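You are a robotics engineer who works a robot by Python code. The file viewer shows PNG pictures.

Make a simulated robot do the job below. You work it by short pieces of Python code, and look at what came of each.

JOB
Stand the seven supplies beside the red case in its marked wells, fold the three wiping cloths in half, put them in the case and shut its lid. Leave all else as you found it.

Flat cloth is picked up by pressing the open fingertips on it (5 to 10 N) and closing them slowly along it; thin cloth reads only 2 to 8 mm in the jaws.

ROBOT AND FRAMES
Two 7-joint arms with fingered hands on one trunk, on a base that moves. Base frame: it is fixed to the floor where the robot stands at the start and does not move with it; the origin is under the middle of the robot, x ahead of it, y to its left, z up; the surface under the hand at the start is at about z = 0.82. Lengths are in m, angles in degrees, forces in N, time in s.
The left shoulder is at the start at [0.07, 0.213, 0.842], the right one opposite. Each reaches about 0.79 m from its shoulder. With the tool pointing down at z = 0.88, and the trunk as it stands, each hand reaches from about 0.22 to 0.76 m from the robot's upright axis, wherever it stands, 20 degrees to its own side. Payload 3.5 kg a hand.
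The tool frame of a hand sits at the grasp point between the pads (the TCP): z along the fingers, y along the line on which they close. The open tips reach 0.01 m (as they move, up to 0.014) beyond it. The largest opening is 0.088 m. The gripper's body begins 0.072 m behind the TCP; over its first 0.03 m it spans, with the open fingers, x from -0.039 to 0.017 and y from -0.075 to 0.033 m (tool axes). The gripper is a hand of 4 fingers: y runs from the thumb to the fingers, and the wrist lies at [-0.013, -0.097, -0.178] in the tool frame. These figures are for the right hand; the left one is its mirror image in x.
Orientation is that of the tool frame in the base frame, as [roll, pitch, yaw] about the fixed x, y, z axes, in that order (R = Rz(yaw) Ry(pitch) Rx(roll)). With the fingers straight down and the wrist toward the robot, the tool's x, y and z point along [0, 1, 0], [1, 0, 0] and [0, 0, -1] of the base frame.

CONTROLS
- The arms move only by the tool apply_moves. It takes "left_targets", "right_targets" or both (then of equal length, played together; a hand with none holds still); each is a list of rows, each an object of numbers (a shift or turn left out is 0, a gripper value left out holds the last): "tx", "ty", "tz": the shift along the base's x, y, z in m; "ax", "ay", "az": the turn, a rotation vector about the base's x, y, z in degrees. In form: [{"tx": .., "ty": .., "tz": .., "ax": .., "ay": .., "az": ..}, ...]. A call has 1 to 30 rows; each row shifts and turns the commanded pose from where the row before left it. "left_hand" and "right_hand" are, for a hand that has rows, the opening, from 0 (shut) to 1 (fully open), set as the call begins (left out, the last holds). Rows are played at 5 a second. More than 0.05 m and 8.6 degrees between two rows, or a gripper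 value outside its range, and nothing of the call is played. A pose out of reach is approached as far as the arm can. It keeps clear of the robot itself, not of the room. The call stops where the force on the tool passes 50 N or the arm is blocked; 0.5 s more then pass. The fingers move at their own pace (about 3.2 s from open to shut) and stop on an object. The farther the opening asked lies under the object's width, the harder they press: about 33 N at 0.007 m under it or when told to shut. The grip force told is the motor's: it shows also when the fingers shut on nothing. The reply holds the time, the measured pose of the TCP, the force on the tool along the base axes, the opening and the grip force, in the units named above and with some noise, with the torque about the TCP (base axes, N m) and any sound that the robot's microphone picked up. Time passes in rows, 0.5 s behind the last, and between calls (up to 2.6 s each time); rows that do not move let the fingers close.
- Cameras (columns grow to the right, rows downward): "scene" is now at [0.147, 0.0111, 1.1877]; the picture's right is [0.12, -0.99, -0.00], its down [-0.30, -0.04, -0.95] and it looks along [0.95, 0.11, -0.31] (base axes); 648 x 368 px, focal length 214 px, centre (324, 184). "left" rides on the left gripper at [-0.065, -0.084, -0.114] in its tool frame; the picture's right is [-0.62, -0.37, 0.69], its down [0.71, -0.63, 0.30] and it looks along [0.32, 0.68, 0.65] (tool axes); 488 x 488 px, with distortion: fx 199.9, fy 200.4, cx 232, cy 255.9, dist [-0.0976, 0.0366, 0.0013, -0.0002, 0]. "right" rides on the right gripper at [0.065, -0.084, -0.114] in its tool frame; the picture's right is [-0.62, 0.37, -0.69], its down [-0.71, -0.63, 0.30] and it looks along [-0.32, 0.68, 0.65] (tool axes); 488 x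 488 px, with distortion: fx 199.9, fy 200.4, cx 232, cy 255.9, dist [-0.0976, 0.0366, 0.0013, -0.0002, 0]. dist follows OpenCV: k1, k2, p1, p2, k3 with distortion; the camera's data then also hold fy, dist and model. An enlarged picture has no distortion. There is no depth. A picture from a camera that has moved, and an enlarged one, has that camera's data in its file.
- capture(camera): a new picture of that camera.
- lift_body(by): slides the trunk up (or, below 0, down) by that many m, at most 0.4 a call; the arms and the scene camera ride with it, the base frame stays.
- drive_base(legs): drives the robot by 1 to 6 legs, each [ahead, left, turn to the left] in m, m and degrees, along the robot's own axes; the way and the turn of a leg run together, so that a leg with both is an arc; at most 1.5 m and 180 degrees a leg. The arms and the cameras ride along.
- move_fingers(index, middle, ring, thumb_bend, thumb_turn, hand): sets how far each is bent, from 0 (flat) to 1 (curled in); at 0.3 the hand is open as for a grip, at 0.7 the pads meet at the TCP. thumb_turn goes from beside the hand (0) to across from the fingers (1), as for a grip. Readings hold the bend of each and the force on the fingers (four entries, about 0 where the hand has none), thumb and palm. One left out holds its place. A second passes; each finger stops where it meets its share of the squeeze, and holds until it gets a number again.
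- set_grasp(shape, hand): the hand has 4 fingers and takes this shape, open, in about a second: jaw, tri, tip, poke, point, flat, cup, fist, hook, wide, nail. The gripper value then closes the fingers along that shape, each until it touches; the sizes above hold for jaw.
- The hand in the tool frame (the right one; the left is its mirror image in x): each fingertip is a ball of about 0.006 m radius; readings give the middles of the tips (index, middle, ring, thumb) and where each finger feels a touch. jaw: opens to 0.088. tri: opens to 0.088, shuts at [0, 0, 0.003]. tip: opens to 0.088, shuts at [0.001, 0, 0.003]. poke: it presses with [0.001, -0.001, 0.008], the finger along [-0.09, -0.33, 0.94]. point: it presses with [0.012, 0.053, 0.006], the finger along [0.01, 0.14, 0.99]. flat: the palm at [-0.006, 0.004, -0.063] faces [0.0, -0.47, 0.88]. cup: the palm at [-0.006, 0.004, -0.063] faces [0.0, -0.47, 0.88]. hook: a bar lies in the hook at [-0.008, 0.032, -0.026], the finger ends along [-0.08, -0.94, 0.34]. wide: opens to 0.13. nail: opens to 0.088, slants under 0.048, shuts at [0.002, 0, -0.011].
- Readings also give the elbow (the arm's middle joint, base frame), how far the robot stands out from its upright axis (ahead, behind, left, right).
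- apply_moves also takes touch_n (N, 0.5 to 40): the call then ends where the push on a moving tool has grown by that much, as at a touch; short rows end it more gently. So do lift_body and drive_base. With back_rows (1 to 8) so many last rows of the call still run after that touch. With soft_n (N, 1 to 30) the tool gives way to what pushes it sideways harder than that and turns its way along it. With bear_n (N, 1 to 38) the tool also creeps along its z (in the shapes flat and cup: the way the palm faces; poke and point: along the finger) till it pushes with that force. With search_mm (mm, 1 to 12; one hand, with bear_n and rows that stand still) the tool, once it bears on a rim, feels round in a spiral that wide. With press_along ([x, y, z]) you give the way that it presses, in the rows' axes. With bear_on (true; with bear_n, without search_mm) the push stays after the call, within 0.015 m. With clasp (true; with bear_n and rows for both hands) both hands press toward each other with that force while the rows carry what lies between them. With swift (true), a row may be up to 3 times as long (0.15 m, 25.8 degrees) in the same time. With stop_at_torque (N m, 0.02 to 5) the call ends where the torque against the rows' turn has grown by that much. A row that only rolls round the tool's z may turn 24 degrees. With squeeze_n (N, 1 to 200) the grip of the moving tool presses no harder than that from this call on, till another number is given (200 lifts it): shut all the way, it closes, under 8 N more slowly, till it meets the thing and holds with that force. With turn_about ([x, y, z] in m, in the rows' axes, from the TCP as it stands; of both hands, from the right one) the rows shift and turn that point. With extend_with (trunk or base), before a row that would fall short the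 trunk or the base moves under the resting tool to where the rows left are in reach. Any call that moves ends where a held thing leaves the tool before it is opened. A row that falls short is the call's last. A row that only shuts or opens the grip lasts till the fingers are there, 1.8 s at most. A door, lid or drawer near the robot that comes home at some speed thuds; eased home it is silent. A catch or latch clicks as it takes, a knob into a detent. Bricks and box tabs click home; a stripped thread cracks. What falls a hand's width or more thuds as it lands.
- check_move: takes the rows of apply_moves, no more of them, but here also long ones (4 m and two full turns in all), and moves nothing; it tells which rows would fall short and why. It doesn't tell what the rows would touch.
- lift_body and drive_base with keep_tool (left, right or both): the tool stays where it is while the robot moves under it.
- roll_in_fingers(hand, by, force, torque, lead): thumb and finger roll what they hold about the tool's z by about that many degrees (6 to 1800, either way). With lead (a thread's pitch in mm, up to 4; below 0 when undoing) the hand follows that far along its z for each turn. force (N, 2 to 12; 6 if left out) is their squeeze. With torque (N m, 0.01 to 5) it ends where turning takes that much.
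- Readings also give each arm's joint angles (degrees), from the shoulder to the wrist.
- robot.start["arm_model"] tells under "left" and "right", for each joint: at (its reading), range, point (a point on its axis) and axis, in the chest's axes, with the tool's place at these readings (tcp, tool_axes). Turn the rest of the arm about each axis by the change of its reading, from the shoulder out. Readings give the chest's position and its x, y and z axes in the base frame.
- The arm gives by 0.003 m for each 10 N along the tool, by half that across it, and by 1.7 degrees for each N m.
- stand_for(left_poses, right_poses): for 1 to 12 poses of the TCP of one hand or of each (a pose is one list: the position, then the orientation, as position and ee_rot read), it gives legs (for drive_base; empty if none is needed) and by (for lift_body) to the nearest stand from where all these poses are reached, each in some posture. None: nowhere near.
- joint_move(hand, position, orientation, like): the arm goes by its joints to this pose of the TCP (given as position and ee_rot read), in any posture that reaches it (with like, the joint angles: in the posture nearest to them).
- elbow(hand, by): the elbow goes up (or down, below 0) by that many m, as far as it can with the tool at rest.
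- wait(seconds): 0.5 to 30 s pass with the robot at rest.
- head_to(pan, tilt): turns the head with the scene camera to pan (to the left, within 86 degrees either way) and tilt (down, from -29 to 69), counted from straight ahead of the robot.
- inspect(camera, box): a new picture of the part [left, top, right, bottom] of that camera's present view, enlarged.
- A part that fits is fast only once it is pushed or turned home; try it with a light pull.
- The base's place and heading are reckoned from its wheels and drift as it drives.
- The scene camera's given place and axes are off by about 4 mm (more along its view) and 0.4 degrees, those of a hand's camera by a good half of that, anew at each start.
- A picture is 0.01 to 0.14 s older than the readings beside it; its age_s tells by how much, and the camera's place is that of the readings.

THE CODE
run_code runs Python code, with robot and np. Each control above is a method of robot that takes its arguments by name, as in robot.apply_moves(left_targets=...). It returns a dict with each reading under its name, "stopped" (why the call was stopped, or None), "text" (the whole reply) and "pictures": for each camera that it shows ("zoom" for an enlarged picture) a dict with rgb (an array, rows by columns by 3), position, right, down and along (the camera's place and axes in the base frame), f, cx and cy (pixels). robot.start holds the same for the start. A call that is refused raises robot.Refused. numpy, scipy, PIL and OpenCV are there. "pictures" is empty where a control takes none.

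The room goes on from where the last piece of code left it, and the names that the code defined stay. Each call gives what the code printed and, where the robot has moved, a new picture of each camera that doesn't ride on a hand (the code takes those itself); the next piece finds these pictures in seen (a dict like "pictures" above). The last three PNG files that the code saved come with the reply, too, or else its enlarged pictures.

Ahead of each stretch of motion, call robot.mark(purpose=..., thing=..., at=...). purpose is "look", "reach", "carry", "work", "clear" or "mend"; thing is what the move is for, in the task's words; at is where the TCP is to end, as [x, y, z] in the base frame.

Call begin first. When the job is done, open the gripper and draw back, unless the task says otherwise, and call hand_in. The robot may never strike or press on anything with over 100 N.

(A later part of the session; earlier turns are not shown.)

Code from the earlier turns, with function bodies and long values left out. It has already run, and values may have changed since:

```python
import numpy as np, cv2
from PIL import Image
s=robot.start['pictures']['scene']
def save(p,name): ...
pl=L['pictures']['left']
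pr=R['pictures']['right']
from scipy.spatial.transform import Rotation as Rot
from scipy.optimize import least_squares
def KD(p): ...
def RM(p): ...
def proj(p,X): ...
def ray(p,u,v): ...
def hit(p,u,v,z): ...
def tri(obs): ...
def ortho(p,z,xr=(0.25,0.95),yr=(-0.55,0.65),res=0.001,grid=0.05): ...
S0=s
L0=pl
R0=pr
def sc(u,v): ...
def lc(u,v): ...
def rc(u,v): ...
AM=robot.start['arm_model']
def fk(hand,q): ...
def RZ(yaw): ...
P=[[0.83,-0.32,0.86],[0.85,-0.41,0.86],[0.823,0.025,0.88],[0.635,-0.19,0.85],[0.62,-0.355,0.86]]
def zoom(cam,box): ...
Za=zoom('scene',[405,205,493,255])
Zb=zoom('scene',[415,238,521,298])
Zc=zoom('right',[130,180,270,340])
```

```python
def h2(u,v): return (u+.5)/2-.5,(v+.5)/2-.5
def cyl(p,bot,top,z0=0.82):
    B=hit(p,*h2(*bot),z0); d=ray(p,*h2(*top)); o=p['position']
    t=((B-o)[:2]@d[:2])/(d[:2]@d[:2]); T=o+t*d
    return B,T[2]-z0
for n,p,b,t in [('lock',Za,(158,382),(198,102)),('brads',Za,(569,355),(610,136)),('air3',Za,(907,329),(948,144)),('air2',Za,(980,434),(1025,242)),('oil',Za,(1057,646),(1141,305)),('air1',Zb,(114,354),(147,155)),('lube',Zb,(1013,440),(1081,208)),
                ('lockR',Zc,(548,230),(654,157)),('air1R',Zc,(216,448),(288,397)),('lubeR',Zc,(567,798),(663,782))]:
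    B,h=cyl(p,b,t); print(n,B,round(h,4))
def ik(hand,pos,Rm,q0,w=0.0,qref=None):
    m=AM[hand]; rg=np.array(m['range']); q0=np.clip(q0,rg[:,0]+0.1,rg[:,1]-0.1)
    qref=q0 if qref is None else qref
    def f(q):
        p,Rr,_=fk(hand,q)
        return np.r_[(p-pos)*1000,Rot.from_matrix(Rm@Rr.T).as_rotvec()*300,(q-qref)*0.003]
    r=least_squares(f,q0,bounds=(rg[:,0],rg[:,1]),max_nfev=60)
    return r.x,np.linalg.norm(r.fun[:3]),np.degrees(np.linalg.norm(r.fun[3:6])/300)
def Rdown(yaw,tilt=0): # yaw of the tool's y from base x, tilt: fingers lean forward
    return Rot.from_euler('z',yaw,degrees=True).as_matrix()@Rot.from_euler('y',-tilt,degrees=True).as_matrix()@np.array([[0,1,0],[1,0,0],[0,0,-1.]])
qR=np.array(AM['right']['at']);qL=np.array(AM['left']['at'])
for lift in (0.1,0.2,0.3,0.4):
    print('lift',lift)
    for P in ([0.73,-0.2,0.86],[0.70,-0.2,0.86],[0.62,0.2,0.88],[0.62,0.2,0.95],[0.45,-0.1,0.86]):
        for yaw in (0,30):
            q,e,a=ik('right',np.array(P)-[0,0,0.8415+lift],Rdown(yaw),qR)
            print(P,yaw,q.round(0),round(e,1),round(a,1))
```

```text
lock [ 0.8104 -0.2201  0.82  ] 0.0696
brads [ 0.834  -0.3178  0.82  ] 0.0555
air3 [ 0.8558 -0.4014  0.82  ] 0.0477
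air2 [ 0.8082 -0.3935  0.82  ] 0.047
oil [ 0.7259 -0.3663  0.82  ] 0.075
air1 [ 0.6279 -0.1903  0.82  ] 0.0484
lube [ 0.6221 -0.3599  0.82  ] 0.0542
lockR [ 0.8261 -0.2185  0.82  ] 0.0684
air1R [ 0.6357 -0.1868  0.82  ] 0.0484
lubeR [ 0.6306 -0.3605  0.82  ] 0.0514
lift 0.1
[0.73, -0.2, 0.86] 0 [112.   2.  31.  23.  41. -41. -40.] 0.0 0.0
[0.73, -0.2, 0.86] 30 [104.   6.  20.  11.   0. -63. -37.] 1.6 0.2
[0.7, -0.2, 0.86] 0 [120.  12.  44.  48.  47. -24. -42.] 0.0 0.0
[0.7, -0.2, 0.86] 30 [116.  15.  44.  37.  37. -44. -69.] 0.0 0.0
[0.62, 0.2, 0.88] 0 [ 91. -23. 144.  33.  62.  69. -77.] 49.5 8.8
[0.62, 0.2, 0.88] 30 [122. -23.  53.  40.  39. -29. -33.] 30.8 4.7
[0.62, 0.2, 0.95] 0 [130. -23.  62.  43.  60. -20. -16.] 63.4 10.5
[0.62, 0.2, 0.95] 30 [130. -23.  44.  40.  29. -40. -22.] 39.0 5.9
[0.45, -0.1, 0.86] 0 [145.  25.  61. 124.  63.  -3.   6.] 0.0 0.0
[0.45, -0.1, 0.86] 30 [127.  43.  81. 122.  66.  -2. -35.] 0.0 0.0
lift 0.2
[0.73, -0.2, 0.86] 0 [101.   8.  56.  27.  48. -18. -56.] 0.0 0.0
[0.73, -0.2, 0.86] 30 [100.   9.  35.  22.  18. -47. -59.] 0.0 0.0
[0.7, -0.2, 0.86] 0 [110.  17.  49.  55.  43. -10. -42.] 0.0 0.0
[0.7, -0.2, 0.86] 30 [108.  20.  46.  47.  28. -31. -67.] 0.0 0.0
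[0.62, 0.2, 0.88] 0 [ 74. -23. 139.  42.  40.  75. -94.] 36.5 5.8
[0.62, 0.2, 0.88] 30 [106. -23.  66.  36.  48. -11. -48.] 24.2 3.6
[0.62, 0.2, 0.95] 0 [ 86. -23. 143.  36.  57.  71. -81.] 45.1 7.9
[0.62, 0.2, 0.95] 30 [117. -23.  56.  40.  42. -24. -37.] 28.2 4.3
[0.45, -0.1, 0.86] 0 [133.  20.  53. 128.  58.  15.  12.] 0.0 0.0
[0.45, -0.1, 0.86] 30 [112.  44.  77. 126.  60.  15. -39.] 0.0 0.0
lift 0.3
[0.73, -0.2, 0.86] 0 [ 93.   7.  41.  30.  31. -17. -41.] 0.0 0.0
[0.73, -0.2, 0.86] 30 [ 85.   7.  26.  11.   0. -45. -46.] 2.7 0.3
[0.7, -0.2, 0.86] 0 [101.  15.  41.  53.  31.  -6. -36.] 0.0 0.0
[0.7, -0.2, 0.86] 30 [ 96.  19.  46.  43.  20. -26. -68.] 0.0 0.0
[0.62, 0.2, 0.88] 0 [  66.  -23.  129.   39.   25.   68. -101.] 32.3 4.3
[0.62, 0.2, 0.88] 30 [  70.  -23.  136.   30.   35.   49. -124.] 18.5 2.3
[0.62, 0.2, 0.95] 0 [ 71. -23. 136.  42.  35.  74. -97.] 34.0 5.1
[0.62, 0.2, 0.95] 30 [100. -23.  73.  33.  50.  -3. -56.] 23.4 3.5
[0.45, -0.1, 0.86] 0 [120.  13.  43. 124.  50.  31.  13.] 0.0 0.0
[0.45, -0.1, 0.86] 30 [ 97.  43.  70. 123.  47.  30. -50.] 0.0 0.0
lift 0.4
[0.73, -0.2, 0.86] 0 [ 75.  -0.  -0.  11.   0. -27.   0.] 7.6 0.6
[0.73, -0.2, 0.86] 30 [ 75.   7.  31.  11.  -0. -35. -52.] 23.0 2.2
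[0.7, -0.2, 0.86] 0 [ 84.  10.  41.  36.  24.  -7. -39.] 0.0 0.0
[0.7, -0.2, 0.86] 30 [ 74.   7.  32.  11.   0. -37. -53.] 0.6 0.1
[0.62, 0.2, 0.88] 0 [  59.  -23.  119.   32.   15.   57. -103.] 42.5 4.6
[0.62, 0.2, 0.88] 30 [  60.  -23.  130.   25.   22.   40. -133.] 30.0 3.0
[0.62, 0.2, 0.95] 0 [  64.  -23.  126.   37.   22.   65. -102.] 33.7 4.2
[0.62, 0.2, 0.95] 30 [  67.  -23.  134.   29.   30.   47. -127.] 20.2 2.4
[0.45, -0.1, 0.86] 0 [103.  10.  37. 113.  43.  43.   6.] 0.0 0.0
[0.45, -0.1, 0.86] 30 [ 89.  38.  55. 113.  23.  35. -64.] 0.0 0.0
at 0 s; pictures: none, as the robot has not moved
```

```python
robot.mark(purpose='reach',thing='the supplies beside the red case',at=[0.513,-0.229,1.054])
r=robot.lift_body(by=0.26,keep_tool='both'); print(r['text'])
robot.mark(purpose='look',thing='the supplies, the wells and the room for the base',at=[0.513,-0.229,1.054])
r=robot.head_to(pan=-8,tilt=56); print(r['text'])
```

```text
time: 4.3
left_position: [0.4606, 0.286, 1.0894]
left_ee_rot: [179.5, 0.3, 89.8]
left_wrist_force: [0.1, 0.3, 0.2]
left_ft_torque: [-0.02, 0.02, -0.02]
left_finger_gap: 0.0877
left_grasp_force: 0.0
left_shape: jaw
left_bend: [0.3, 0.3, 0.3, 0.3, 0.97]
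left_finger forces: [0.0, 0.0, 0.0, 0.1, 0.0, 0.0]
left_fingertips: [[-0.0054, 0.0493, 0.0022], [0.0089, 0.0504, 0.0021], [0.0229, 0.0509, -0.0003], [-0.0007, -0.0505, 0.0007]]
left_joint angles: [163.1, 54.4, 47.6, 116.1, 70.0, -12.6, -33.6]
left_elbow: [0.1442, 0.44, 1.2749]
right_position: [0.513, -0.2286, 1.0524]
right_ee_rot: [-179.9, -0.6, 89.7]
right_wrist_force: [0.2, -0.1, -0.2]
right_ft_torque: [0.02, 0.01, 0.02]
right_finger_gap: 0.0877
right_grasp_force: 0.0
right_shape: jaw
right_bend: [0.3, 0.3, 0.3, 0.3, 0.97]
right_finger forces: [0.0, 0.0, 0.1, 0.0, 0.0, 0.0]
right_fingertips: [[0.0056, 0.0494, 0.0023], [-0.009, 0.0501, 0.003], [-0.0235, 0.0489, -0.0006], [0.0002, -0.0509, 0.0015]]
right_joint angles: [148.8, 42.8, 50.8, 110.4, 62.0, -6.9, -25.6]
right_elbow: [0.2051, -0.397, 1.2889]
trunk travel left (down, up): [-0.665, 0.175]
robot x, y, heading: [0.0003, -0.0015, 0.1]
stands out: [0.58, 0.26, 0.52, 0.47]
chest position: [0.0029, 0.0005, 1.0997]
chest axes: [[1.0, 0.0, -0.0026], [0.0, 1.0, -0.0003], [0.0026, 0.0003, 1.0]]
head pan, tilt: [6.6, 17.6]
time: 5.7
left_position: [0.4605, 0.2861, 1.0903]
left_ee_rot: [179.5, 0.3, 89.8]
left_wrist_force: [0.2, 0.4, 0.2]
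left_ft_torque: [-0.02, 0.03, -0.03]
left_finger_gap: 0.0877
left_grasp_force: 0.1
left_shape: jaw
left_bend: [0.3, 0.3, 0.3, 0.3, 0.97]
left_finger forces: [0.0, 0.0, 0.0, 0.0, 0.1, 0.0]
left_fingertips: [[-0.0054, 0.0493, 0.0022], [0.0089, 0.0504, 0.0021], [0.0229, 0.0509, -0.0003], [-0.0007, -0.0505, 0.0007]]
left_joint angles: [163.1, 54.3, 47.6, 116.0, 70.0, -12.6, -33.7]
left_elbow: [0.1442, 0.44, 1.2749]
right_position: [0.513, -0.2282, 1.0535]
right_ee_rot: [-180.0, -0.6, 89.7]
right_wrist_force: [0.2, -0.2, 0.0]
right_ft_torque: [0.03, 0.02, 0.02]
right_finger_gap: 0.0877
right_grasp_force: 0.0
right_shape: jaw
right_bend: [0.3, 0.3, 0.3, 0.3, 0.97]
right_finger forces: [0.0, 0.0, 0.0, 0.0, 0.0, 0.0]
right_fingertips: [[0.0056, 0.0494, 0.0023], [-0.009, 0.0501, 0.003], [-0.0235, 0.0489, -0.0006], [0.0002, -0.0509, 0.0015]]
right_joint angles: [148.9, 42.8, 50.8, 110.4, 62.0, -7.0, -25.7]
right_elbow: [0.2051, -0.397, 1.2889]
trunk travel left (down, up): [-0.665, 0.175]
robot x, y, heading: [0.0003, -0.0015, 0.1]
stands out: [0.58, 0.26, 0.52, 0.47]
chest position: [0.0029, 0.0005, 1.0997]
chest axes: [[1.0, 0.0, -0.0025], [0.0, 1.0, -0.0003], [0.0025, 0.0003, 1.0]]
head pan, tilt: [-7.9, 56.0]
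at 6 s; pictures: scene
```

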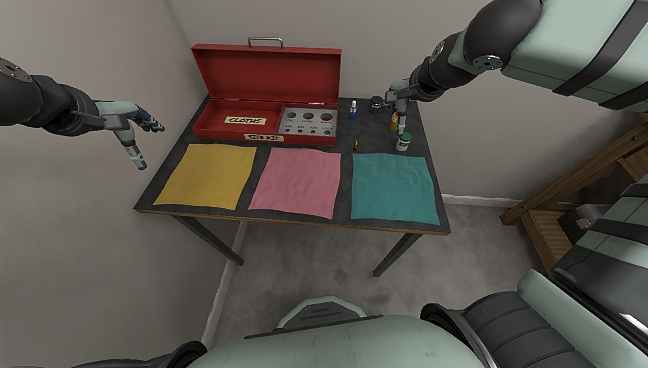

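```python
S1=seen['scene']; print({k:v for k,v in S1.items() if k!='rgb'})
Image.fromarray(S1['rgb']).resize((1944,1104),Image.LANCZOS).save('s.png')
Z=zoom('scene',[120,170,480,368]); im=Image.fromarray(Z['rgb']); im.resize((im.width*2,im.height*2),Image.LANCZOS).save('za.png')
TH=np.radians(-12.6)
U=np.array([np.cos(TH),np.sin(TH),0]); V=np.array([-np.sin(TH),np.cos(TH),0])
def uv(P): P=np.array(P); return np.array([P@U,P@V,P[2]])
for n,(a,b,z) in dict(legL=(241,264,0),legR=(377,276,0),wall1=(247,222,0),wall2=(210,345,0),wallb=(500,208,0),bench=(503,224,0),bench2=(548,274,0),base=(325,296,0.2),base3=(325,296,0.3),tl=(134,208,0.82),tr=(450,232,0.82)).items():
    P=hit(S1,a,b,z); print(n,P,uv(P))
Image.fromarray(ortho(S1,0.82,xr=(0.2,1.1))).save('o_s.png')
```

```text
{'position': array([ 0.1246, -0.0095,  1.388 ]), 'right': array([-0.1373, -0.9905,  0.0006]), 'down': array([-0.8222,  0.1137, -0.5577]), 'along': array([ 0.5523, -0.0771, -0.83  ]), 'f': 213.7, 'cx': 324.0, 'cy': 184.0, 'age_s': 0.038}
legL [0.5225 0.4583 0.    ] [0.4099 0.5612 0.    ]
legR [ 0.3377 -0.3647  0.    ] [ 0.4091 -0.2822  0.    ]
wall1 [0.805  0.4386 0.    ] [0.6899 0.6036 0.    ]
wall2 [0.1314 0.5865 0.    ] [0.0003 0.601  0.    ]
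wallb [ 0.6643 -1.3788  0.    ] [ 0.9491 -1.2006  0.    ]
bench [ 0.5458 -1.3256  0.    ] [ 0.8218 -1.1746  0.    ]
bench2 [ 0.2056 -1.4017  0.    ] [ 0.5064 -1.3231  0.    ]
base [ 0.2524 -0.0329  0.2   ] [0.2535 0.0229 0.2   ]
base3 [ 0.2417 -0.031   0.3   ] [0.2426 0.0225 0.3   ]
tl [0.4947 0.5096 0.82  ] [0.3717 0.6053 0.82  ]
tr [ 0.2951 -0.3875  0.82  ] [ 0.3725 -0.3138  0.82  ]
at 6 s; pictures: s.png, za.png, o_s.png
```

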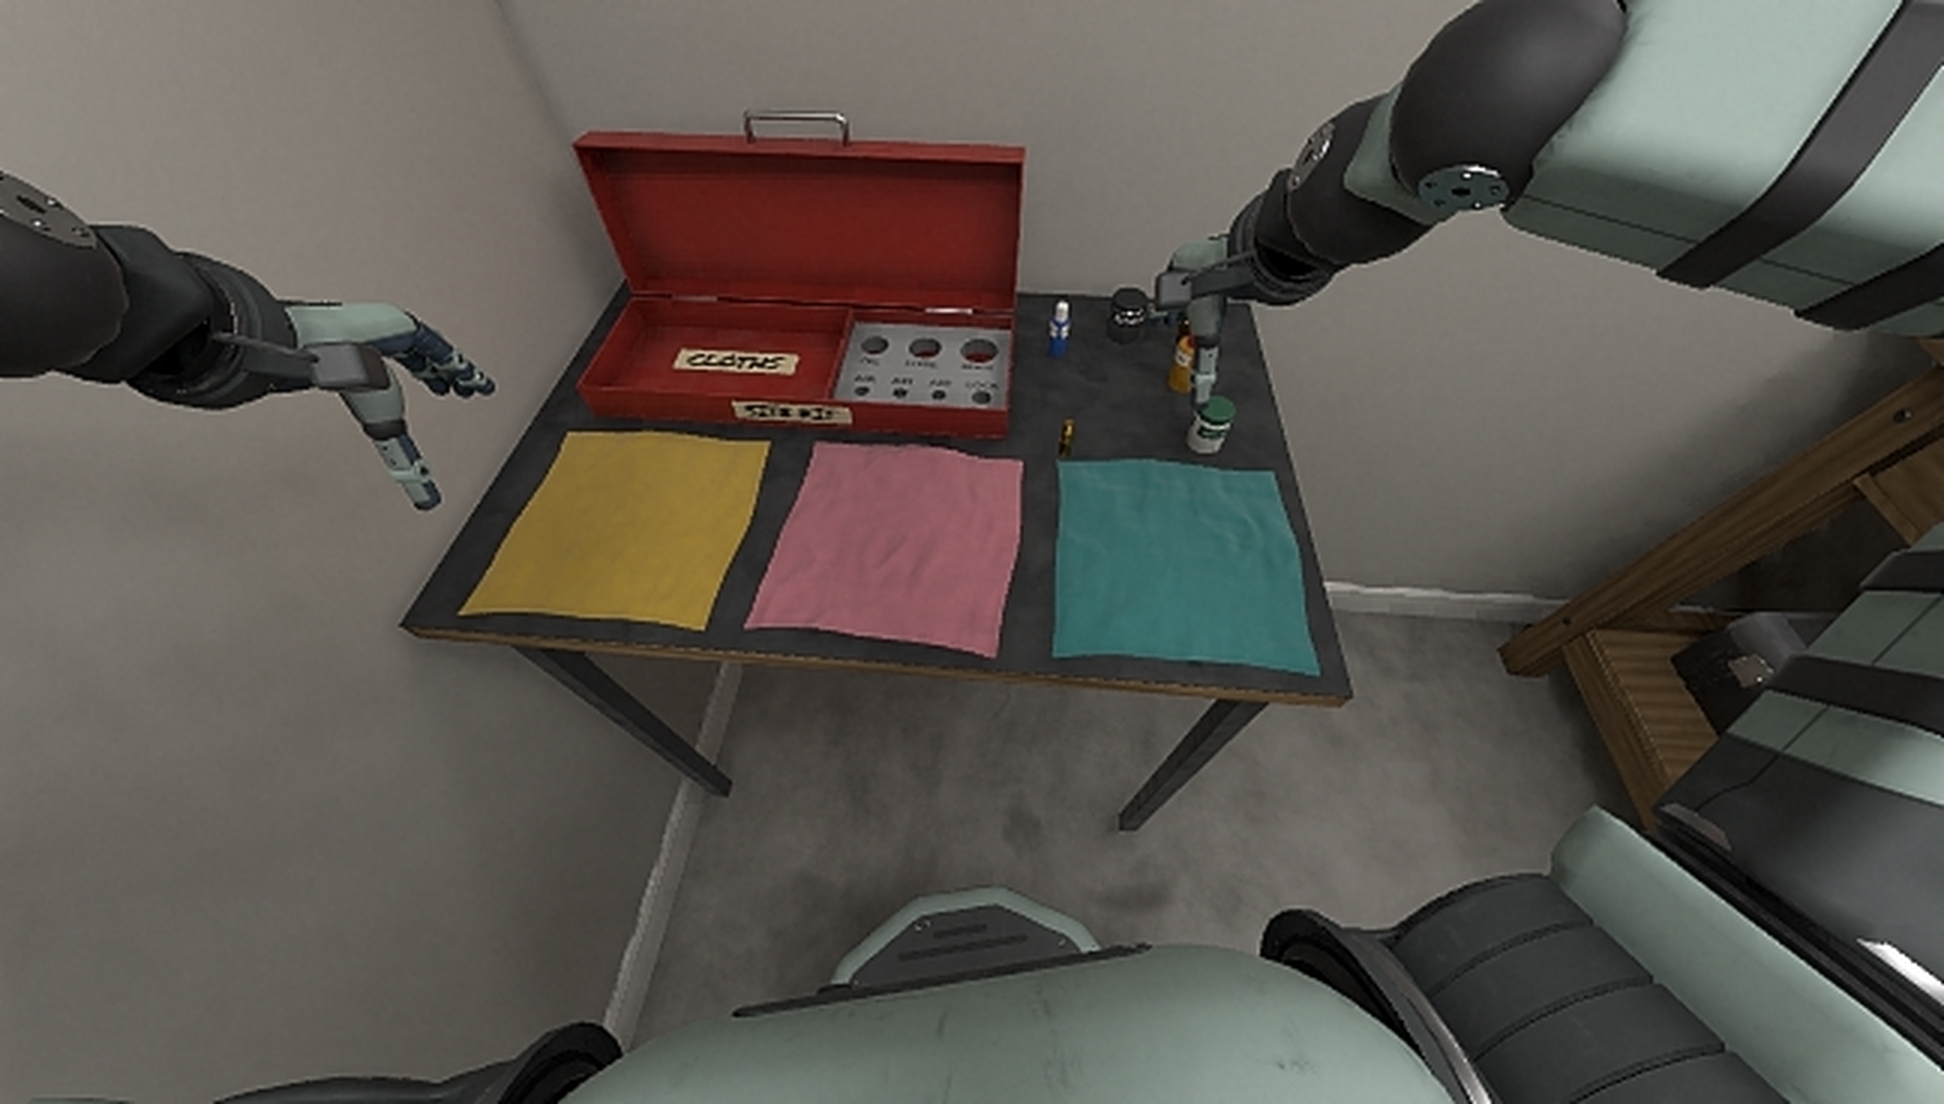

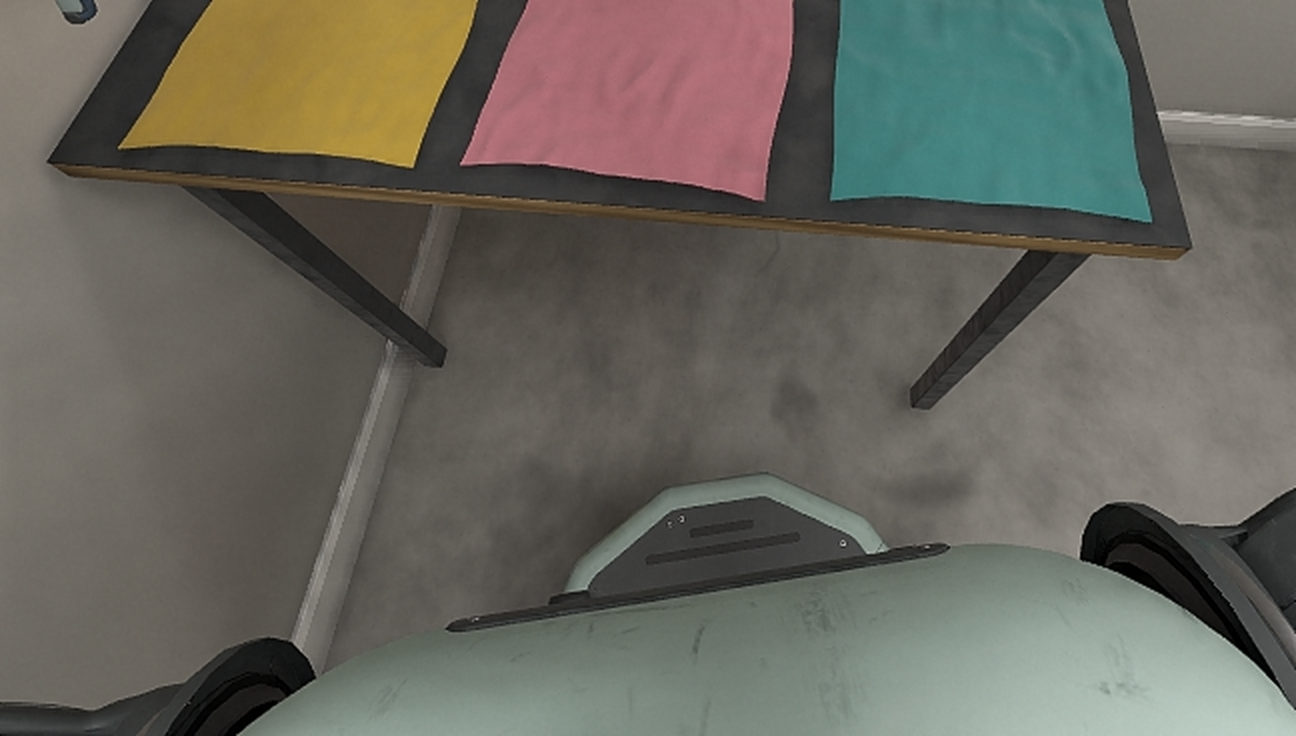

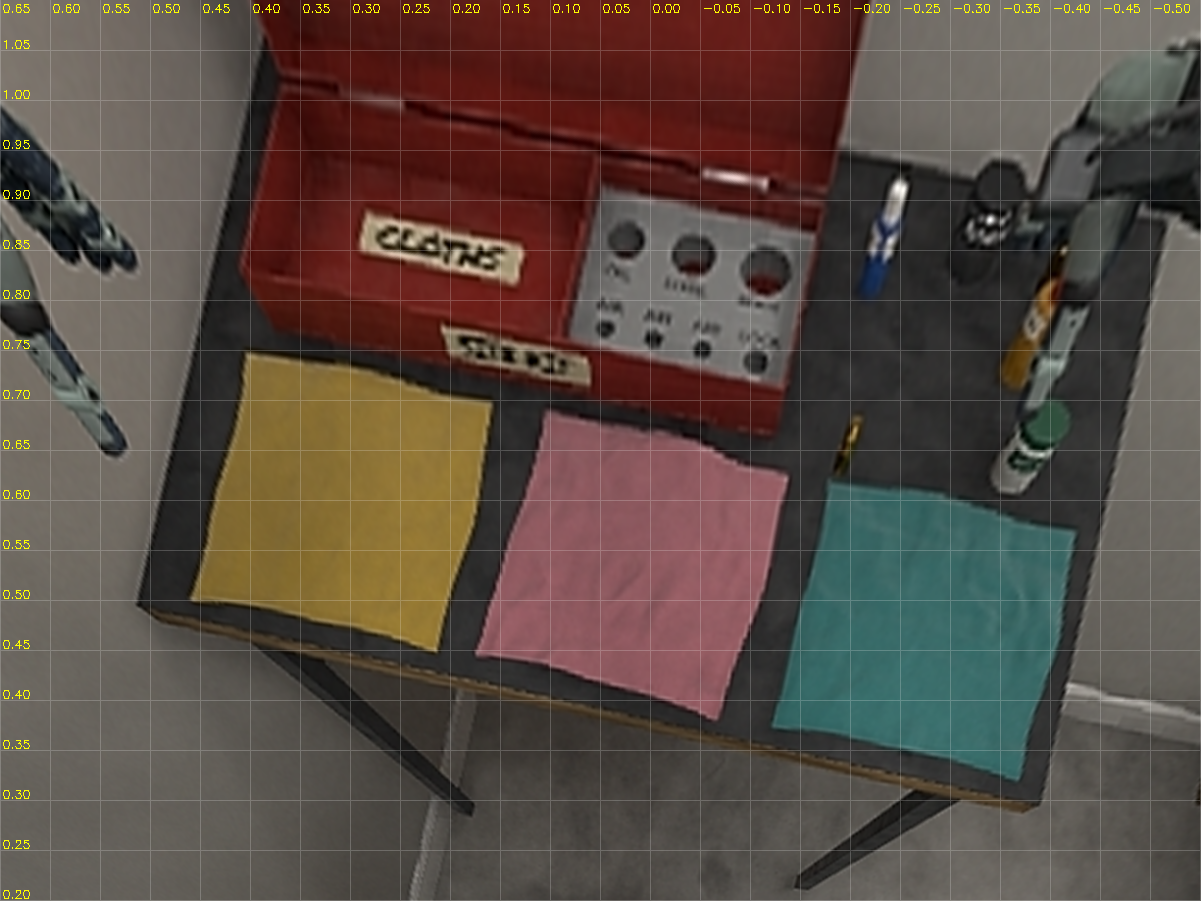

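```python
SUP=dict(lock=(0.820,-0.219),brads=(0.840,-0.318),air3=(0.862,-0.402),air2=(0.814,-0.394),oil=(0.731,-0.367),air1=(0.633,-0.188),lube=(0.626,-0.360))
WEL=dict(oil=(0.823,0.0253),lube=(0.8095,-0.0394),brads=(0.7932,-0.1085),lock=(0.7089,-0.099),airL=(0.742,0.045))
def rel(P,st,lift):
    x,y,h=st; c,s_=np.cos(np.radians(h)),np.sin(np.radians(h))
    d=np.array(P[:2])-[x,y]; return np.array([c*d[0]+s_*d[1]-0.003,-s_*d[0]+c*d[1],P[2]-0.8415-lift])
qR=np.array(r['right_joint angles']); qL=np.array(r['left_joint angles'])
for (ur,vr,h) in [(0.20,0.04,-12.6),(0.20,0.0,-5),(0.20,0.04,-5),(0.21,0.06,-12.6)]:
    st=(*(ur*U+vr*V)[:2],h); print('stand',np.round(st,3))
    for n,p,z,yaws in [('air3',SUP['air3'],0.86,(-12,-25)),('air3',SUP['air3'],0.93,(-12,-25)),('woil',WEL['oil'],0.95,(0,20)),('woil',WEL['oil'],0.89,(0,20)),('wairL',WEL['airL'],0.92,(0,20)),('wairL',WEL['airL'],0.87,(0,20))]:
        for yaw in yaws:
            q,e,a=ik('right',rel((*p,z),st,0.26),Rdown(yaw-h),qR)
            print('  ',n,z,yaw,q.round(0),round(e,1),round(a,1))
```

```text
stand [  0.204  -0.005 -12.6  ]
   air3 0.86 -12 [101.  14.  37.  39.  29. -20. -40.] 0.0 0.0
   air3 0.86 -25 [101.  10.  35.  38.  36. -17. -28.] 0.0 0.0
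   air3 0.93 -12 [109.  13.  35.  41.  32. -26. -40.] 0.0 0.0
   air3 0.93 -25 [109.   9.  33.  39.  39. -23. -28.] 0.0 0.0
   woil 0.95 0 [ 82. -23. 141.  35.  59.  67. -89.] 4.2 0.7
   woil 0.95 20 [116. -22.  49.  48.  36. -22. -32.] 0.0 0.0
   woil 0.89 0 [ 82. -23. 124.  30.  57.  53. -81.] 0.0 0.0
   woil 0.89 20 [108. -22.  48.  48.  34. -16. -33.] 0.0 0.0
   wairL 0.92 0 [120. -22.  61.  71.  55.  -3.  -5.] 0.0 0.0
   wairL 0.92 20 [119. -14.  61.  77.  43.  -2. -24.] 0.0 0.0
   wairL 0.87 0 [112. -23.  60.  69.  55.   4.  -6.] 0.0 0.0
   wairL 0.87 20 [113. -15.  58.  76.  40.   3. -25.] 0.0 0.0
stand [ 0.195 -0.044 -5.   ]
   air3 0.86 -12 [107.  25.  41.  56.  34.  -8. -39.] 0.0 0.0
   air3 0.86 -25 [106.  21.  41.  54.  42.  -4. -27.] 0.0 0.0
   air3 0.93 -12 [115.  25.  40.  56.  39. -14. -40.] 0.0 0.0
   air3 0.93 -25 [114.  21.  40.  54.  47. -10. -28.] 0.0 0.0
   woil 0.95 0 [ 93. -23. 125.  21.  65.  50. -74.] 0.0 0.0
   woil 0.95 20 [116. -18.  49.  49.  39. -20. -30.] 0.0 0.0
   woil 0.89 0 [ 91. -23. 101.  23.  64.  32. -60.] 0.0 0.0
   woil 0.89 20 [108. -18.  48.  50.  37. -13. -31.] 0.0 0.0
   wairL 0.92 0 [120. -21.  59.  69.  58.  -4.  -1.] 0.0 0.0
   wairL 0.92 20 [119. -12.  60.  76.  46.  -1. -20.] 0.0 0.0
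   wairL 0.87 0 [113. -22.  57.  68.  57.   2.  -1.] 0.0 0.0
   wairL 0.87 20 [112. -13.  57.  76.  43.   4. -21.] 0.0 0.0
stand [ 0.204 -0.005 -5.   ]
   air3 0.86 -12 [107.  29.  40.  55.  32. -10. -43.] 0.0 0.0
   air3 0.86 -25 [106.  26.  40.  54.  40.  -5. -31.] 0.0 0.0
   air3 0.93 -12 [115.  29.  39.  56.  38. -16. -44.] 0.0 0.0
   air3 0.93 -25 [115.  25.  39.  54.  45. -11. -32.] 0.0 0.0
   woil 0.95 0 [118. -17.  52.  56.  52. -12. -15.] 0.0 0.0
   woil 0.95 20 [118.  -8.  54.  62.  41. -13. -32.] 0.0 0.0
   woil 0.89 0 [111. -17.  51.  56.  50.  -5. -14.] 0.0 0.0
   woil 0.89 20 [111.  -8.  52.  62.  38.  -7. -33.] 0.0 0.0
   wairL 0.92 0 [121. -13.  60.  80.  58.   1.   0.] 0.0 0.0
   wairL 0.92 20 [120.  -4.  60.  86.  45.   2. -20.] 0.0 0.0
   wairL 0.87 0 [115. -14.  58.  80.  56.   7.   1.] 0.0 0.0
   wairL 0.87 20 [114.  -5.  57.  85.  43.   8. -21.] 0.0 0.0
stand [  0.218   0.013 -12.6  ]
   air3 0.86 -12 [103.  18.  39.  45.  29. -17. -43.] 0.0 0.0
   air3 0.86 -25 [103.  15.  39.  44.  37. -12. -31.] 0.0 0.0
   air3 0.93 -12 [111.  18.  38.  46.  34. -22. -43.] 0.0 0.0
   air3 0.93 -25 [111.  14.  37.  45.  41. -18. -32.] 0.0 0.0
   woil 0.95 0 [117. -23.  56.  50.  53. -13. -19.] 0.0 0.0
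   woil 0.95 20 [118. -15.  54.  58.  38. -16. -33.] 0.0 0.0
   woil 0.89 0 [109. -23.  54.  51.  50.  -6. -19.] 0.0 0.0
   woil 0.89 20 [110. -16.  52.  58.  36. -10. -34.] 0.0 0.0
   wairL 0.92 0 [122. -18.  62.  79.  56.   0.  -2.] 0.0 0.0
   wairL 0.92 20 [120. -10.  62.  84.  43.   1. -23.] 0.0 0.0
   wairL 0.87 0 [115. -20.  59.  78.  54.   6.  -2.] 0.0 0.0
   wairL 0.87 20 [114. -11.  59.  83.  41.   6. -24.] 0.0 0.0
at 6 s; pictures: none, as the robot has not moved
```

```python
robot.mark(purpose='reach',thing='the supplies beside the red case',at=[0.69,-0.29,1.054])
r=robot.drive_base(legs=[[0.19,-0.018,-4]]); print(r['stopped']); print(r['text'])
```

```text
None
time: 7.9
left_position: [0.6694, 0.2295, 1.0897]
left_ee_rot: [179.6, 0.2, 85.8]
left_wrist_force: [0.1, -0.1, -0.3]
left_ft_torque: [0.01, -0.01, 0.01]
left_finger_gap: 0.0877
left_grasp_force: 0.0
left_shape: jaw
left_bend: [0.3, 0.3, 0.3, 0.3, 0.97]
left_finger forces: [0.1, 0.0, 0.0, 0.0, 0.1, 0.0]
left_fingertips: [[-0.0054, 0.0493, 0.0022], [0.0089, 0.0504, 0.0021], [0.0229, 0.0509, -0.0003], [-0.0007, -0.0505, 0.0007]]
left_joint angles: [163.0, 54.2, 47.6, 115.7, 69.9, -12.7, -33.8]
left_elbow: [0.3618, 0.405, 1.2759]
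right_position: [0.6853, -0.2876, 1.0524]
right_ee_rot: [-179.8, -0.6, 85.7]
right_wrist_force: [0.2, -0.5, -0.1]
right_ft_torque: [0.04, 0.02, 0.03]
right_finger_gap: 0.0877
right_grasp_force: 0.1
right_shape: jaw
right_bend: [0.3, 0.3, 0.3, 0.3, 0.97]
right_finger forces: [0.0, 0.1, 0.1, 0.1, 0.0, 0.1]
right_fingertips: [[0.0056, 0.0494, 0.0023], [-0.009, 0.0501, 0.003], [-0.0235, 0.0489, -0.0006], [0.0002, -0.0509, 0.0015]]
right_joint angles: [148.8, 42.7, 50.8, 110.2, 62.0, -7.0, -25.7]
right_elbow: [0.365, -0.434, 1.2889]
trunk travel left (down, up): [-0.663, 0.177]
robot x, y, heading: [0.1877, -0.0204, -4.0]
stands out: [0.58, 0.26, 0.52, 0.47]
chest position: [0.192, -0.0238, 1.0996]
chest axes: [[0.9976, -0.0698, -0.0039], [0.0698, 0.9976, -0.0001], [0.0039, -0.0002, 1.0]]
head pan, tilt: [-7.9, 56.0]
at 8 s; pictures: scene
```

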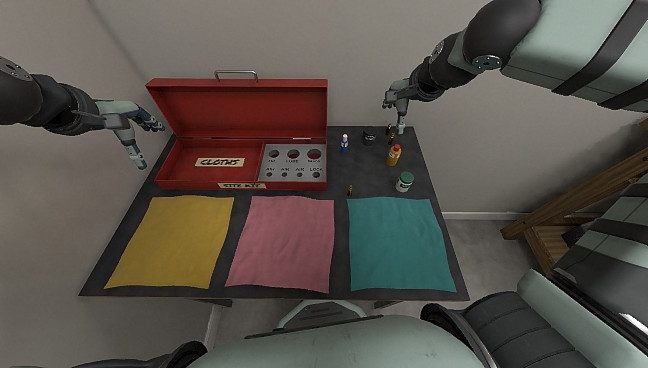

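```python
S2=seen['scene']
L2=robot.capture(camera='left')['pictures']['left']; R2=robot.capture(camera='right')['pictures']['right']
def show(p,name,k=2):
    im=Image.fromarray(p['rgb'] if isinstance(p,dict) else p); im.resize((im.width*k,im.height*k),Image.LANCZOS).save(name)
Sw=zoom('scene',[240,132,346,192]); Ss=zoom('scene',[316,120,448,198])
show(Sw,'za.png'); show(Ss,'zb.png')
show(np.hstack([L2['rgb'],R2['rgb']]),'zc.png')
```

```text
at 8 s; pictures: za.png, zb.png, zc.png
```

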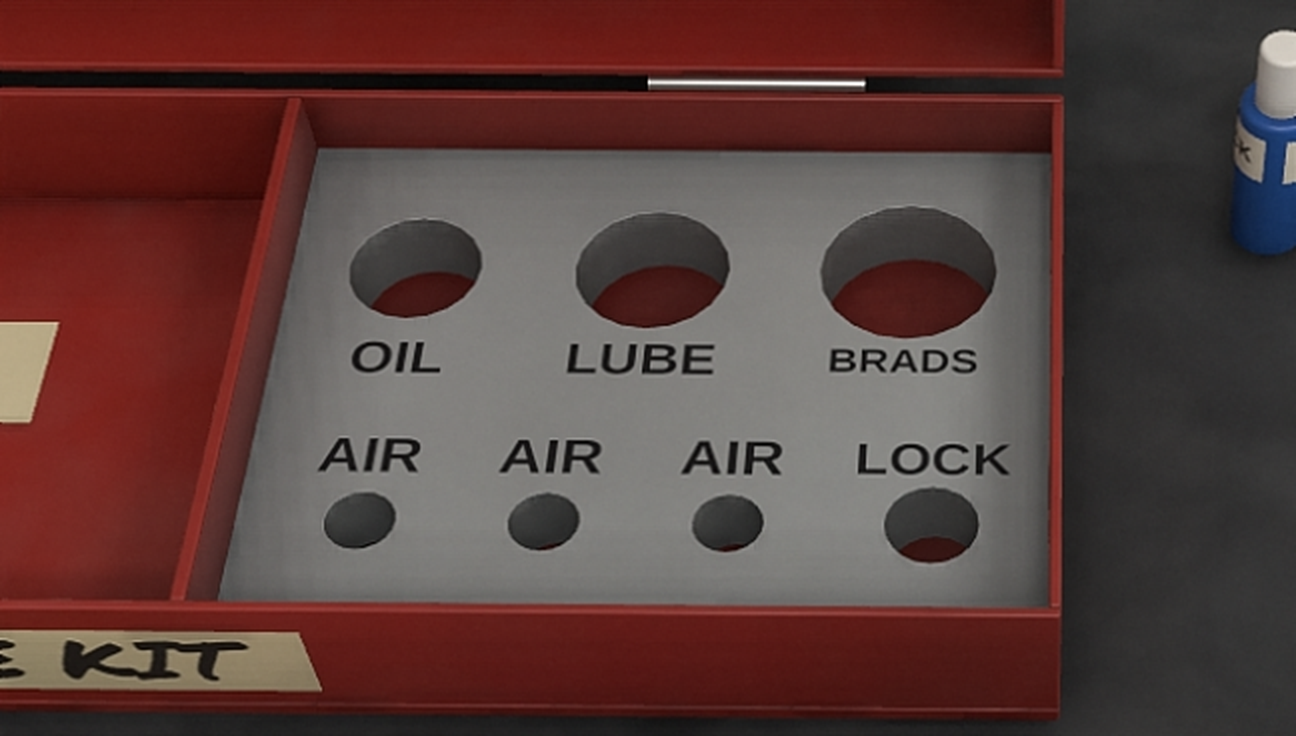

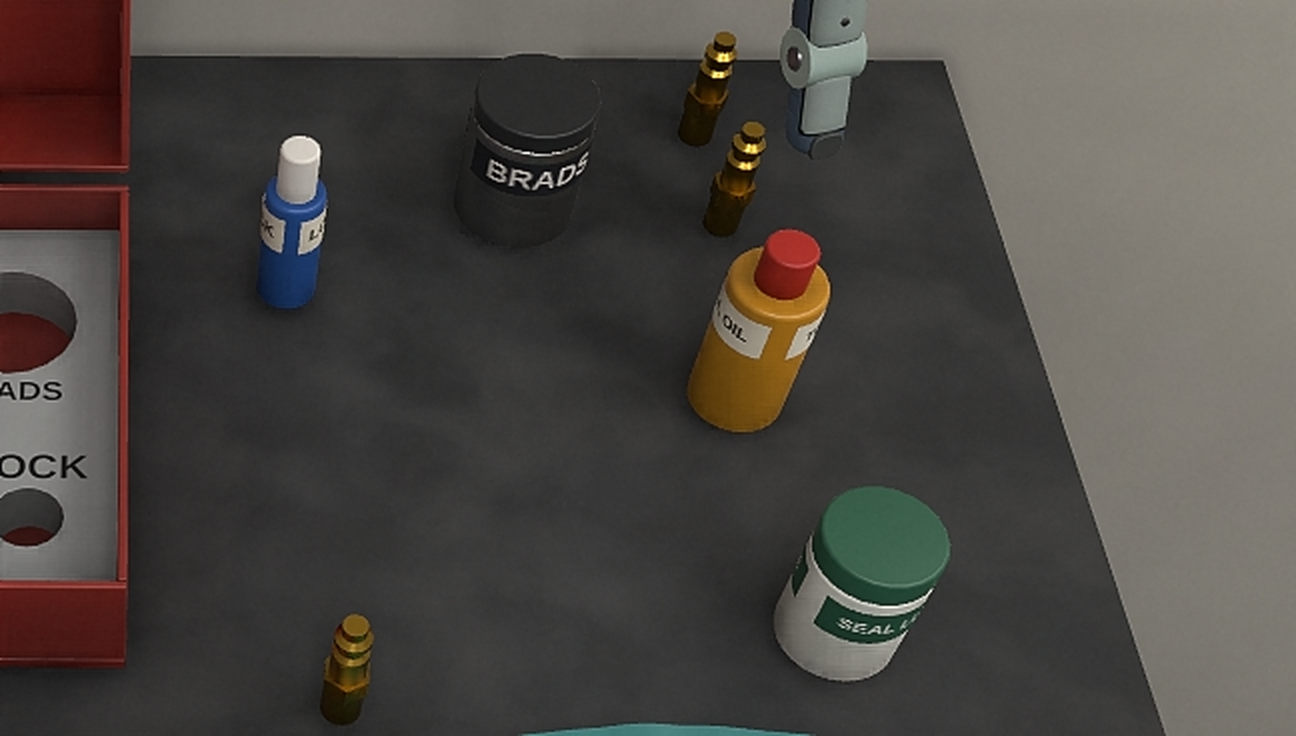

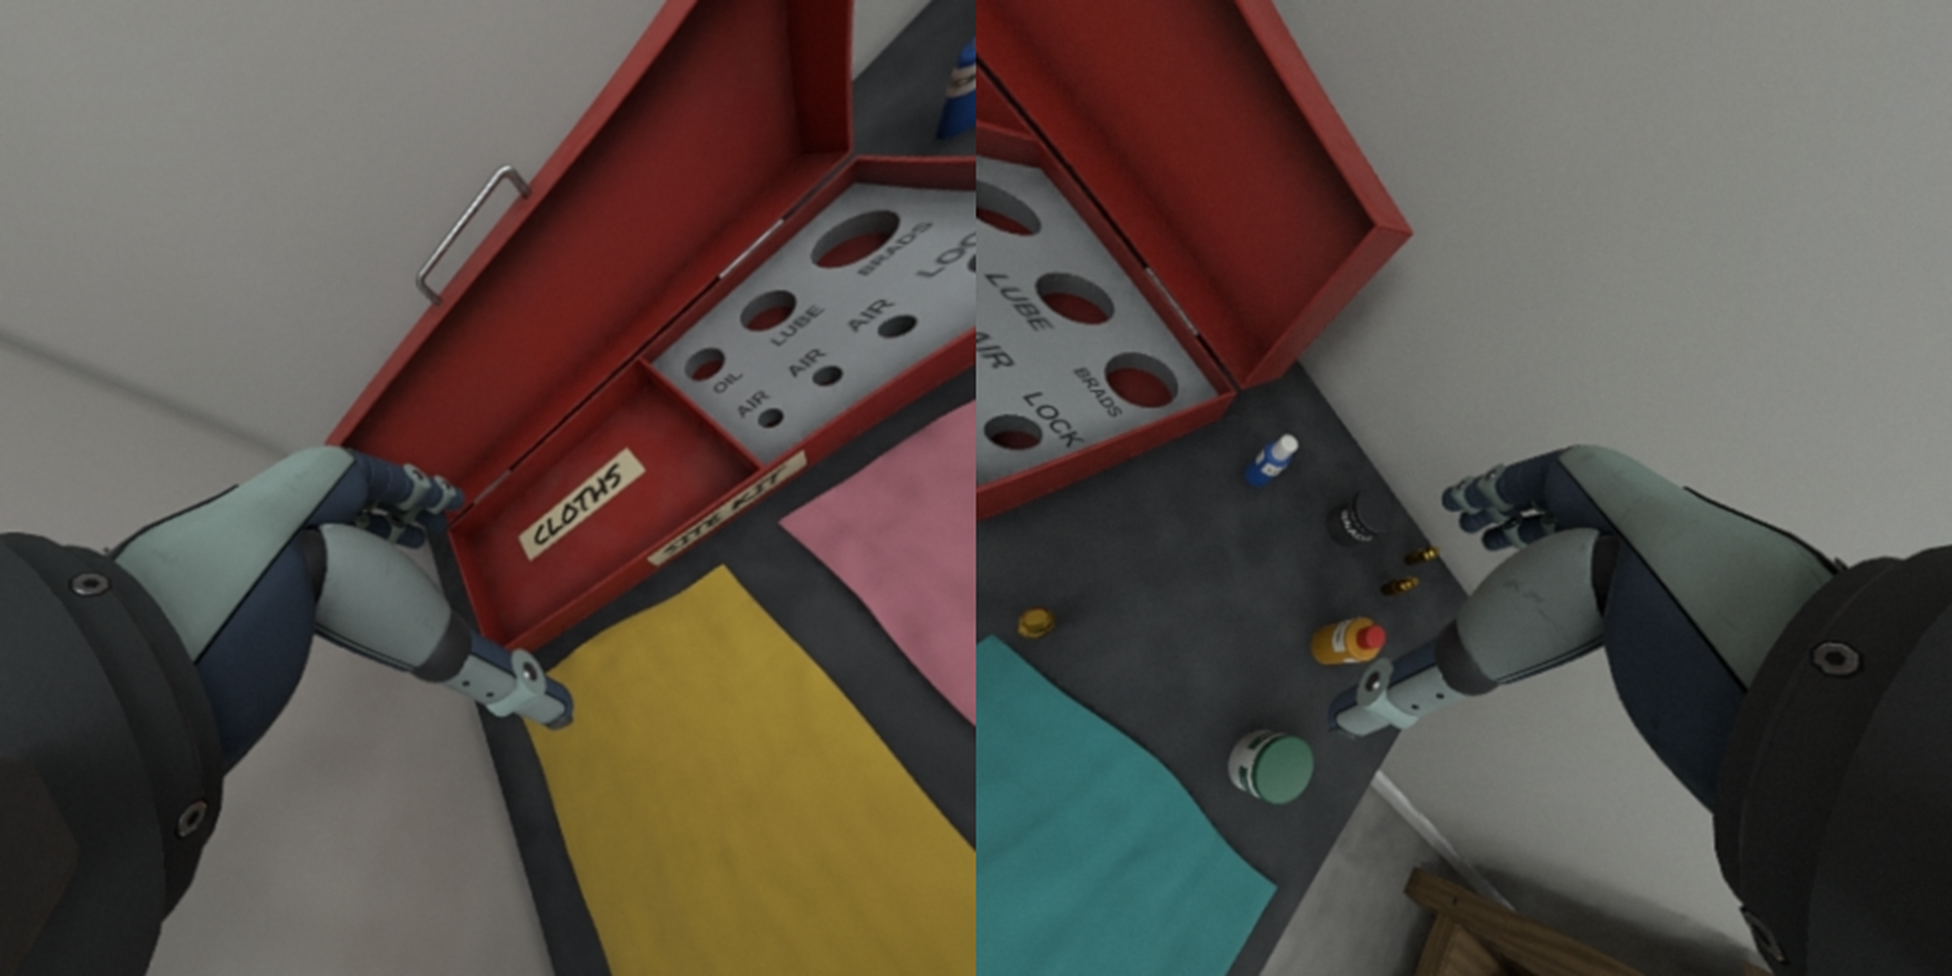

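```python
def cap(cam): return robot.capture(camera=cam)['pictures'][cam]
def zoom_at(cam,P,half,base=None):
    base=base or cap(cam)
    u,v=proj(base,P)[0]; H,W=base['rgb'].shape[:2]
    hx=half*(W/H); hy=half
    l=np.clip(u-hx,0,W-2*hx); t=np.clip(v-hy,0,H-2*hy)
    return zoom(cam,[l,t,l+2*hx,t+2*hy])
def sample(p,X):
    uv_=proj(p,X).astype(np.float32)
    return cv2.remap(np.ascontiguousarray(p['rgb']).astype(np.float32),uv_[:,0].reshape(-1,1),uv_[:,1].reshape(-1,1),cv2.INTER_LINEAR,borderValue=(np.nan,)*3)[:,0,:]
def fit_circle(p,c,r0,z,win=0.004,sign=1,chan=None,angs=None,iters=3):
    # edge along rays: sign=+1 brighter outside
    c=np.array(c[:2],float); r=r0
    angs=np.radians(np.arange(0,360,5)) if angs is None else np.radians(angs)
    for it in range(iters):
        rs=np.arange(max(r-win,0.001),r+win,0.0001); pts=[]
        for a in angs:
            X=np.stack([c[0]+rs*np.cos(a),c[1]+rs*np.sin(a),np.full(len(rs),z)],1)
            s_=sample(p,X)
            if np.isnan(s_).any(): continue
            g=s_@np.array(chan if chan is not None else [0.2,0.5,0.3])
            from scipy.ndimage import gaussian_filter1d
            d=gaussian_filter1d(g,2.5,order=1,mode='nearest')
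            d=np.abs(d) if sign==0 else d*sign
            i=np.argmax(d); pts.append(X[i,:2])
        pts=np.array(pts)
        if len(pts)<10: return None
        f=least_squares(lambda x:(np.linalg.norm(pts-x[:2],axis=1)-x[2])*1000,np.r_[c,r],loss='cauchy',f_scale=0.3)
        c=f.x[:2]; r=f.x[2]; win=max(win*0.6,0.0015)
    return np.r_[c,z],r,float(np.median(np.abs(f.fun))),len(pts)
wpx=dict(oil=(415,268,0.019),lube=(652,269,0.022),brads=(908,271,0.025),airL=(359,520,0.009),airM=(543,521,0.009),airR=(727,523,0.009),lock=(931,524,0.0125))
ZW=0.851
Wsc={}
for n,(a,b,rr) in wpx.items():
    c=hit(Sw,*h2(a,b),ZW); f=fit_circle(Sw,c,rr,ZW); Wsc[n]=f; print('scene',n,f)
Wr={};Wl={}
for cam,base,D in (('right',R2,Wr),('left',L2,Wl)):
    for n in wpx:
        c=Wsc[n][0]; u_,v_=proj(base,c)[0]
        if not(8<u_<480 and 8<v_<480): continue
        z=zoom_at(cam,c,42,base); f=fit_circle(z,c,Wsc[n][1],ZW,win=0.008,iters=5); D[n]=f; print(cam,n,f)
print(S2['position'],R2['position'],L2['position'])
```

```text
scene oil (array([0.8184, 0.022 , 0.851 ]), np.float64(0.01781674261007394), 0.10467074703633325, 72)
scene lube (array([ 0.8044, -0.0413,  0.851 ]), np.float64(0.020802730779497798), 0.09902752759352769, 72)
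scene brads (array([ 0.7895, -0.1095,  0.851 ]), np.float64(0.02380280195196275), 0.09777251423606637, 72)
scene airL (array([0.7353, 0.0426, 0.851 ]), np.float64(0.008978231614035425), 0.09729511780041511, 72)
scene airM (array([ 0.7252, -0.0032,  0.851 ]), np.float64(0.009012320421731291), 0.0936537057206234, 72)
scene airR (array([ 0.7151, -0.049 ,  0.851 ]), np.float64(0.00898699688767441), 0.09291980359489409, 72)
scene lock (array([ 0.7039, -0.0997,  0.851 ]), np.float64(0.011937138815591119), 0.0972193290347187, 72)
right oil (array([0.8245, 0.0245, 0.851 ]), np.float64(0.01798290350349678), 0.07901558550566304, 51)
right lube (array([ 0.81  , -0.0392,  0.851 ]), np.float64(0.021007189167564513), 0.09563915336110312, 72)
right brads (array([ 0.7944, -0.108 ,  0.851 ]), np.float64(0.023977916511450908), 0.08797013572428916, 72)
right lock (array([ 0.7082, -0.0978,  0.851 ]), np.float64(0.01207892652115054), 0.013310468668168395, 72)
left oil (array([0.826 , 0.0279, 0.851 ]), np.float64(0.017996142433937545), 0.09159943774628837, 72)
left lube (array([ 0.8119, -0.0357,  0.851 ]), np.float64(0.02096733421801957), 0.09285988341006454, 72)
left brads (array([ 0.7966, -0.104 ,  0.851 ]), np.float64(0.02393213419913938), 0.09315772391738607, 72)
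left airL (array([0.7417, 0.0485, 0.851 ]), np.float64(0.009027524493322257), 0.00727264931012217, 72)
left airM (array([0.7315, 0.0026, 0.851 ]), np.float64(0.00903749791606159), 0.005469449066347609, 72)
left airR (array([ 0.7215, -0.0433,  0.851 ]), np.float64(0.009035969331648217), 0.0022118843682888967, 72)
[ 0.3132 -0.0421  1.3878] [ 0.6076 -0.2172  1.168 ] [0.5794 0.1719 1.2033]
at 8 s; pictures: 031_zoom.png, 032_zoom.png, 033_zoom.png
```

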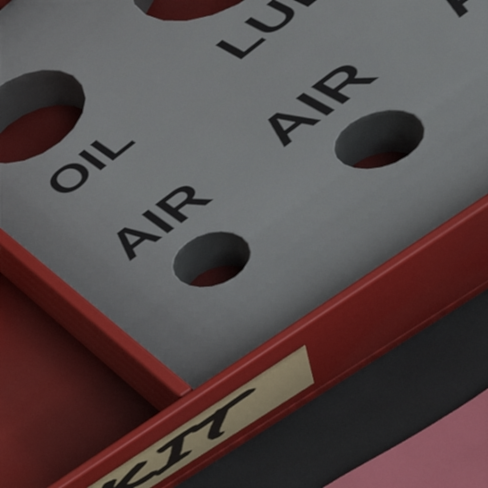

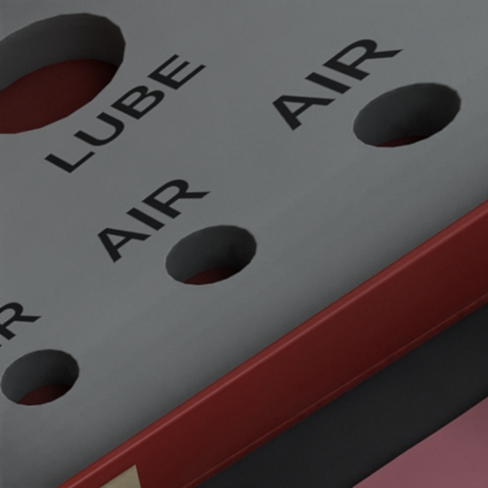

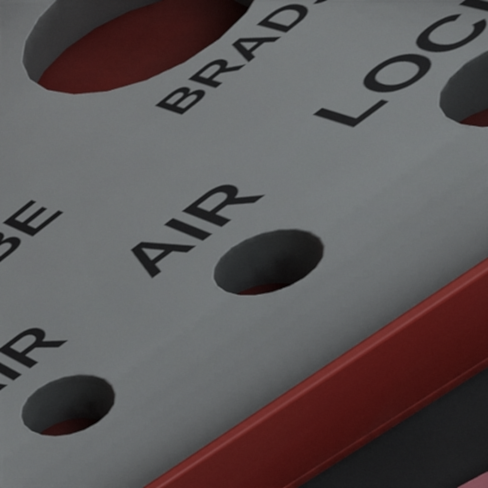

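```python
HT=dict(lock=0.069,brads=0.055,air3=0.048,air2=0.048,oil=0.075,air1=0.048,lube=0.053)
ZR={n:zoom_at('right',[*SUP[n],0.845],41,R2) for n in SUP}
def ocrop(p,c,z,half=0.04,res=0.0002):
    im=ortho(p,z,xr=(c[0]-half,c[0]+half),yr=(c[1]-half,c[1]+half),res=res,grid=0)
    return im[:400,:400]
tiles=[ZR[n]['rgb'] for n in ('lock','brads','air3','oil','air1','lube')]
show(np.vstack([np.hstack(tiles[:3]),np.hstack(tiles[3:])]),'za.png',1)
```

```text
at 8 s; pictures: za.png
```

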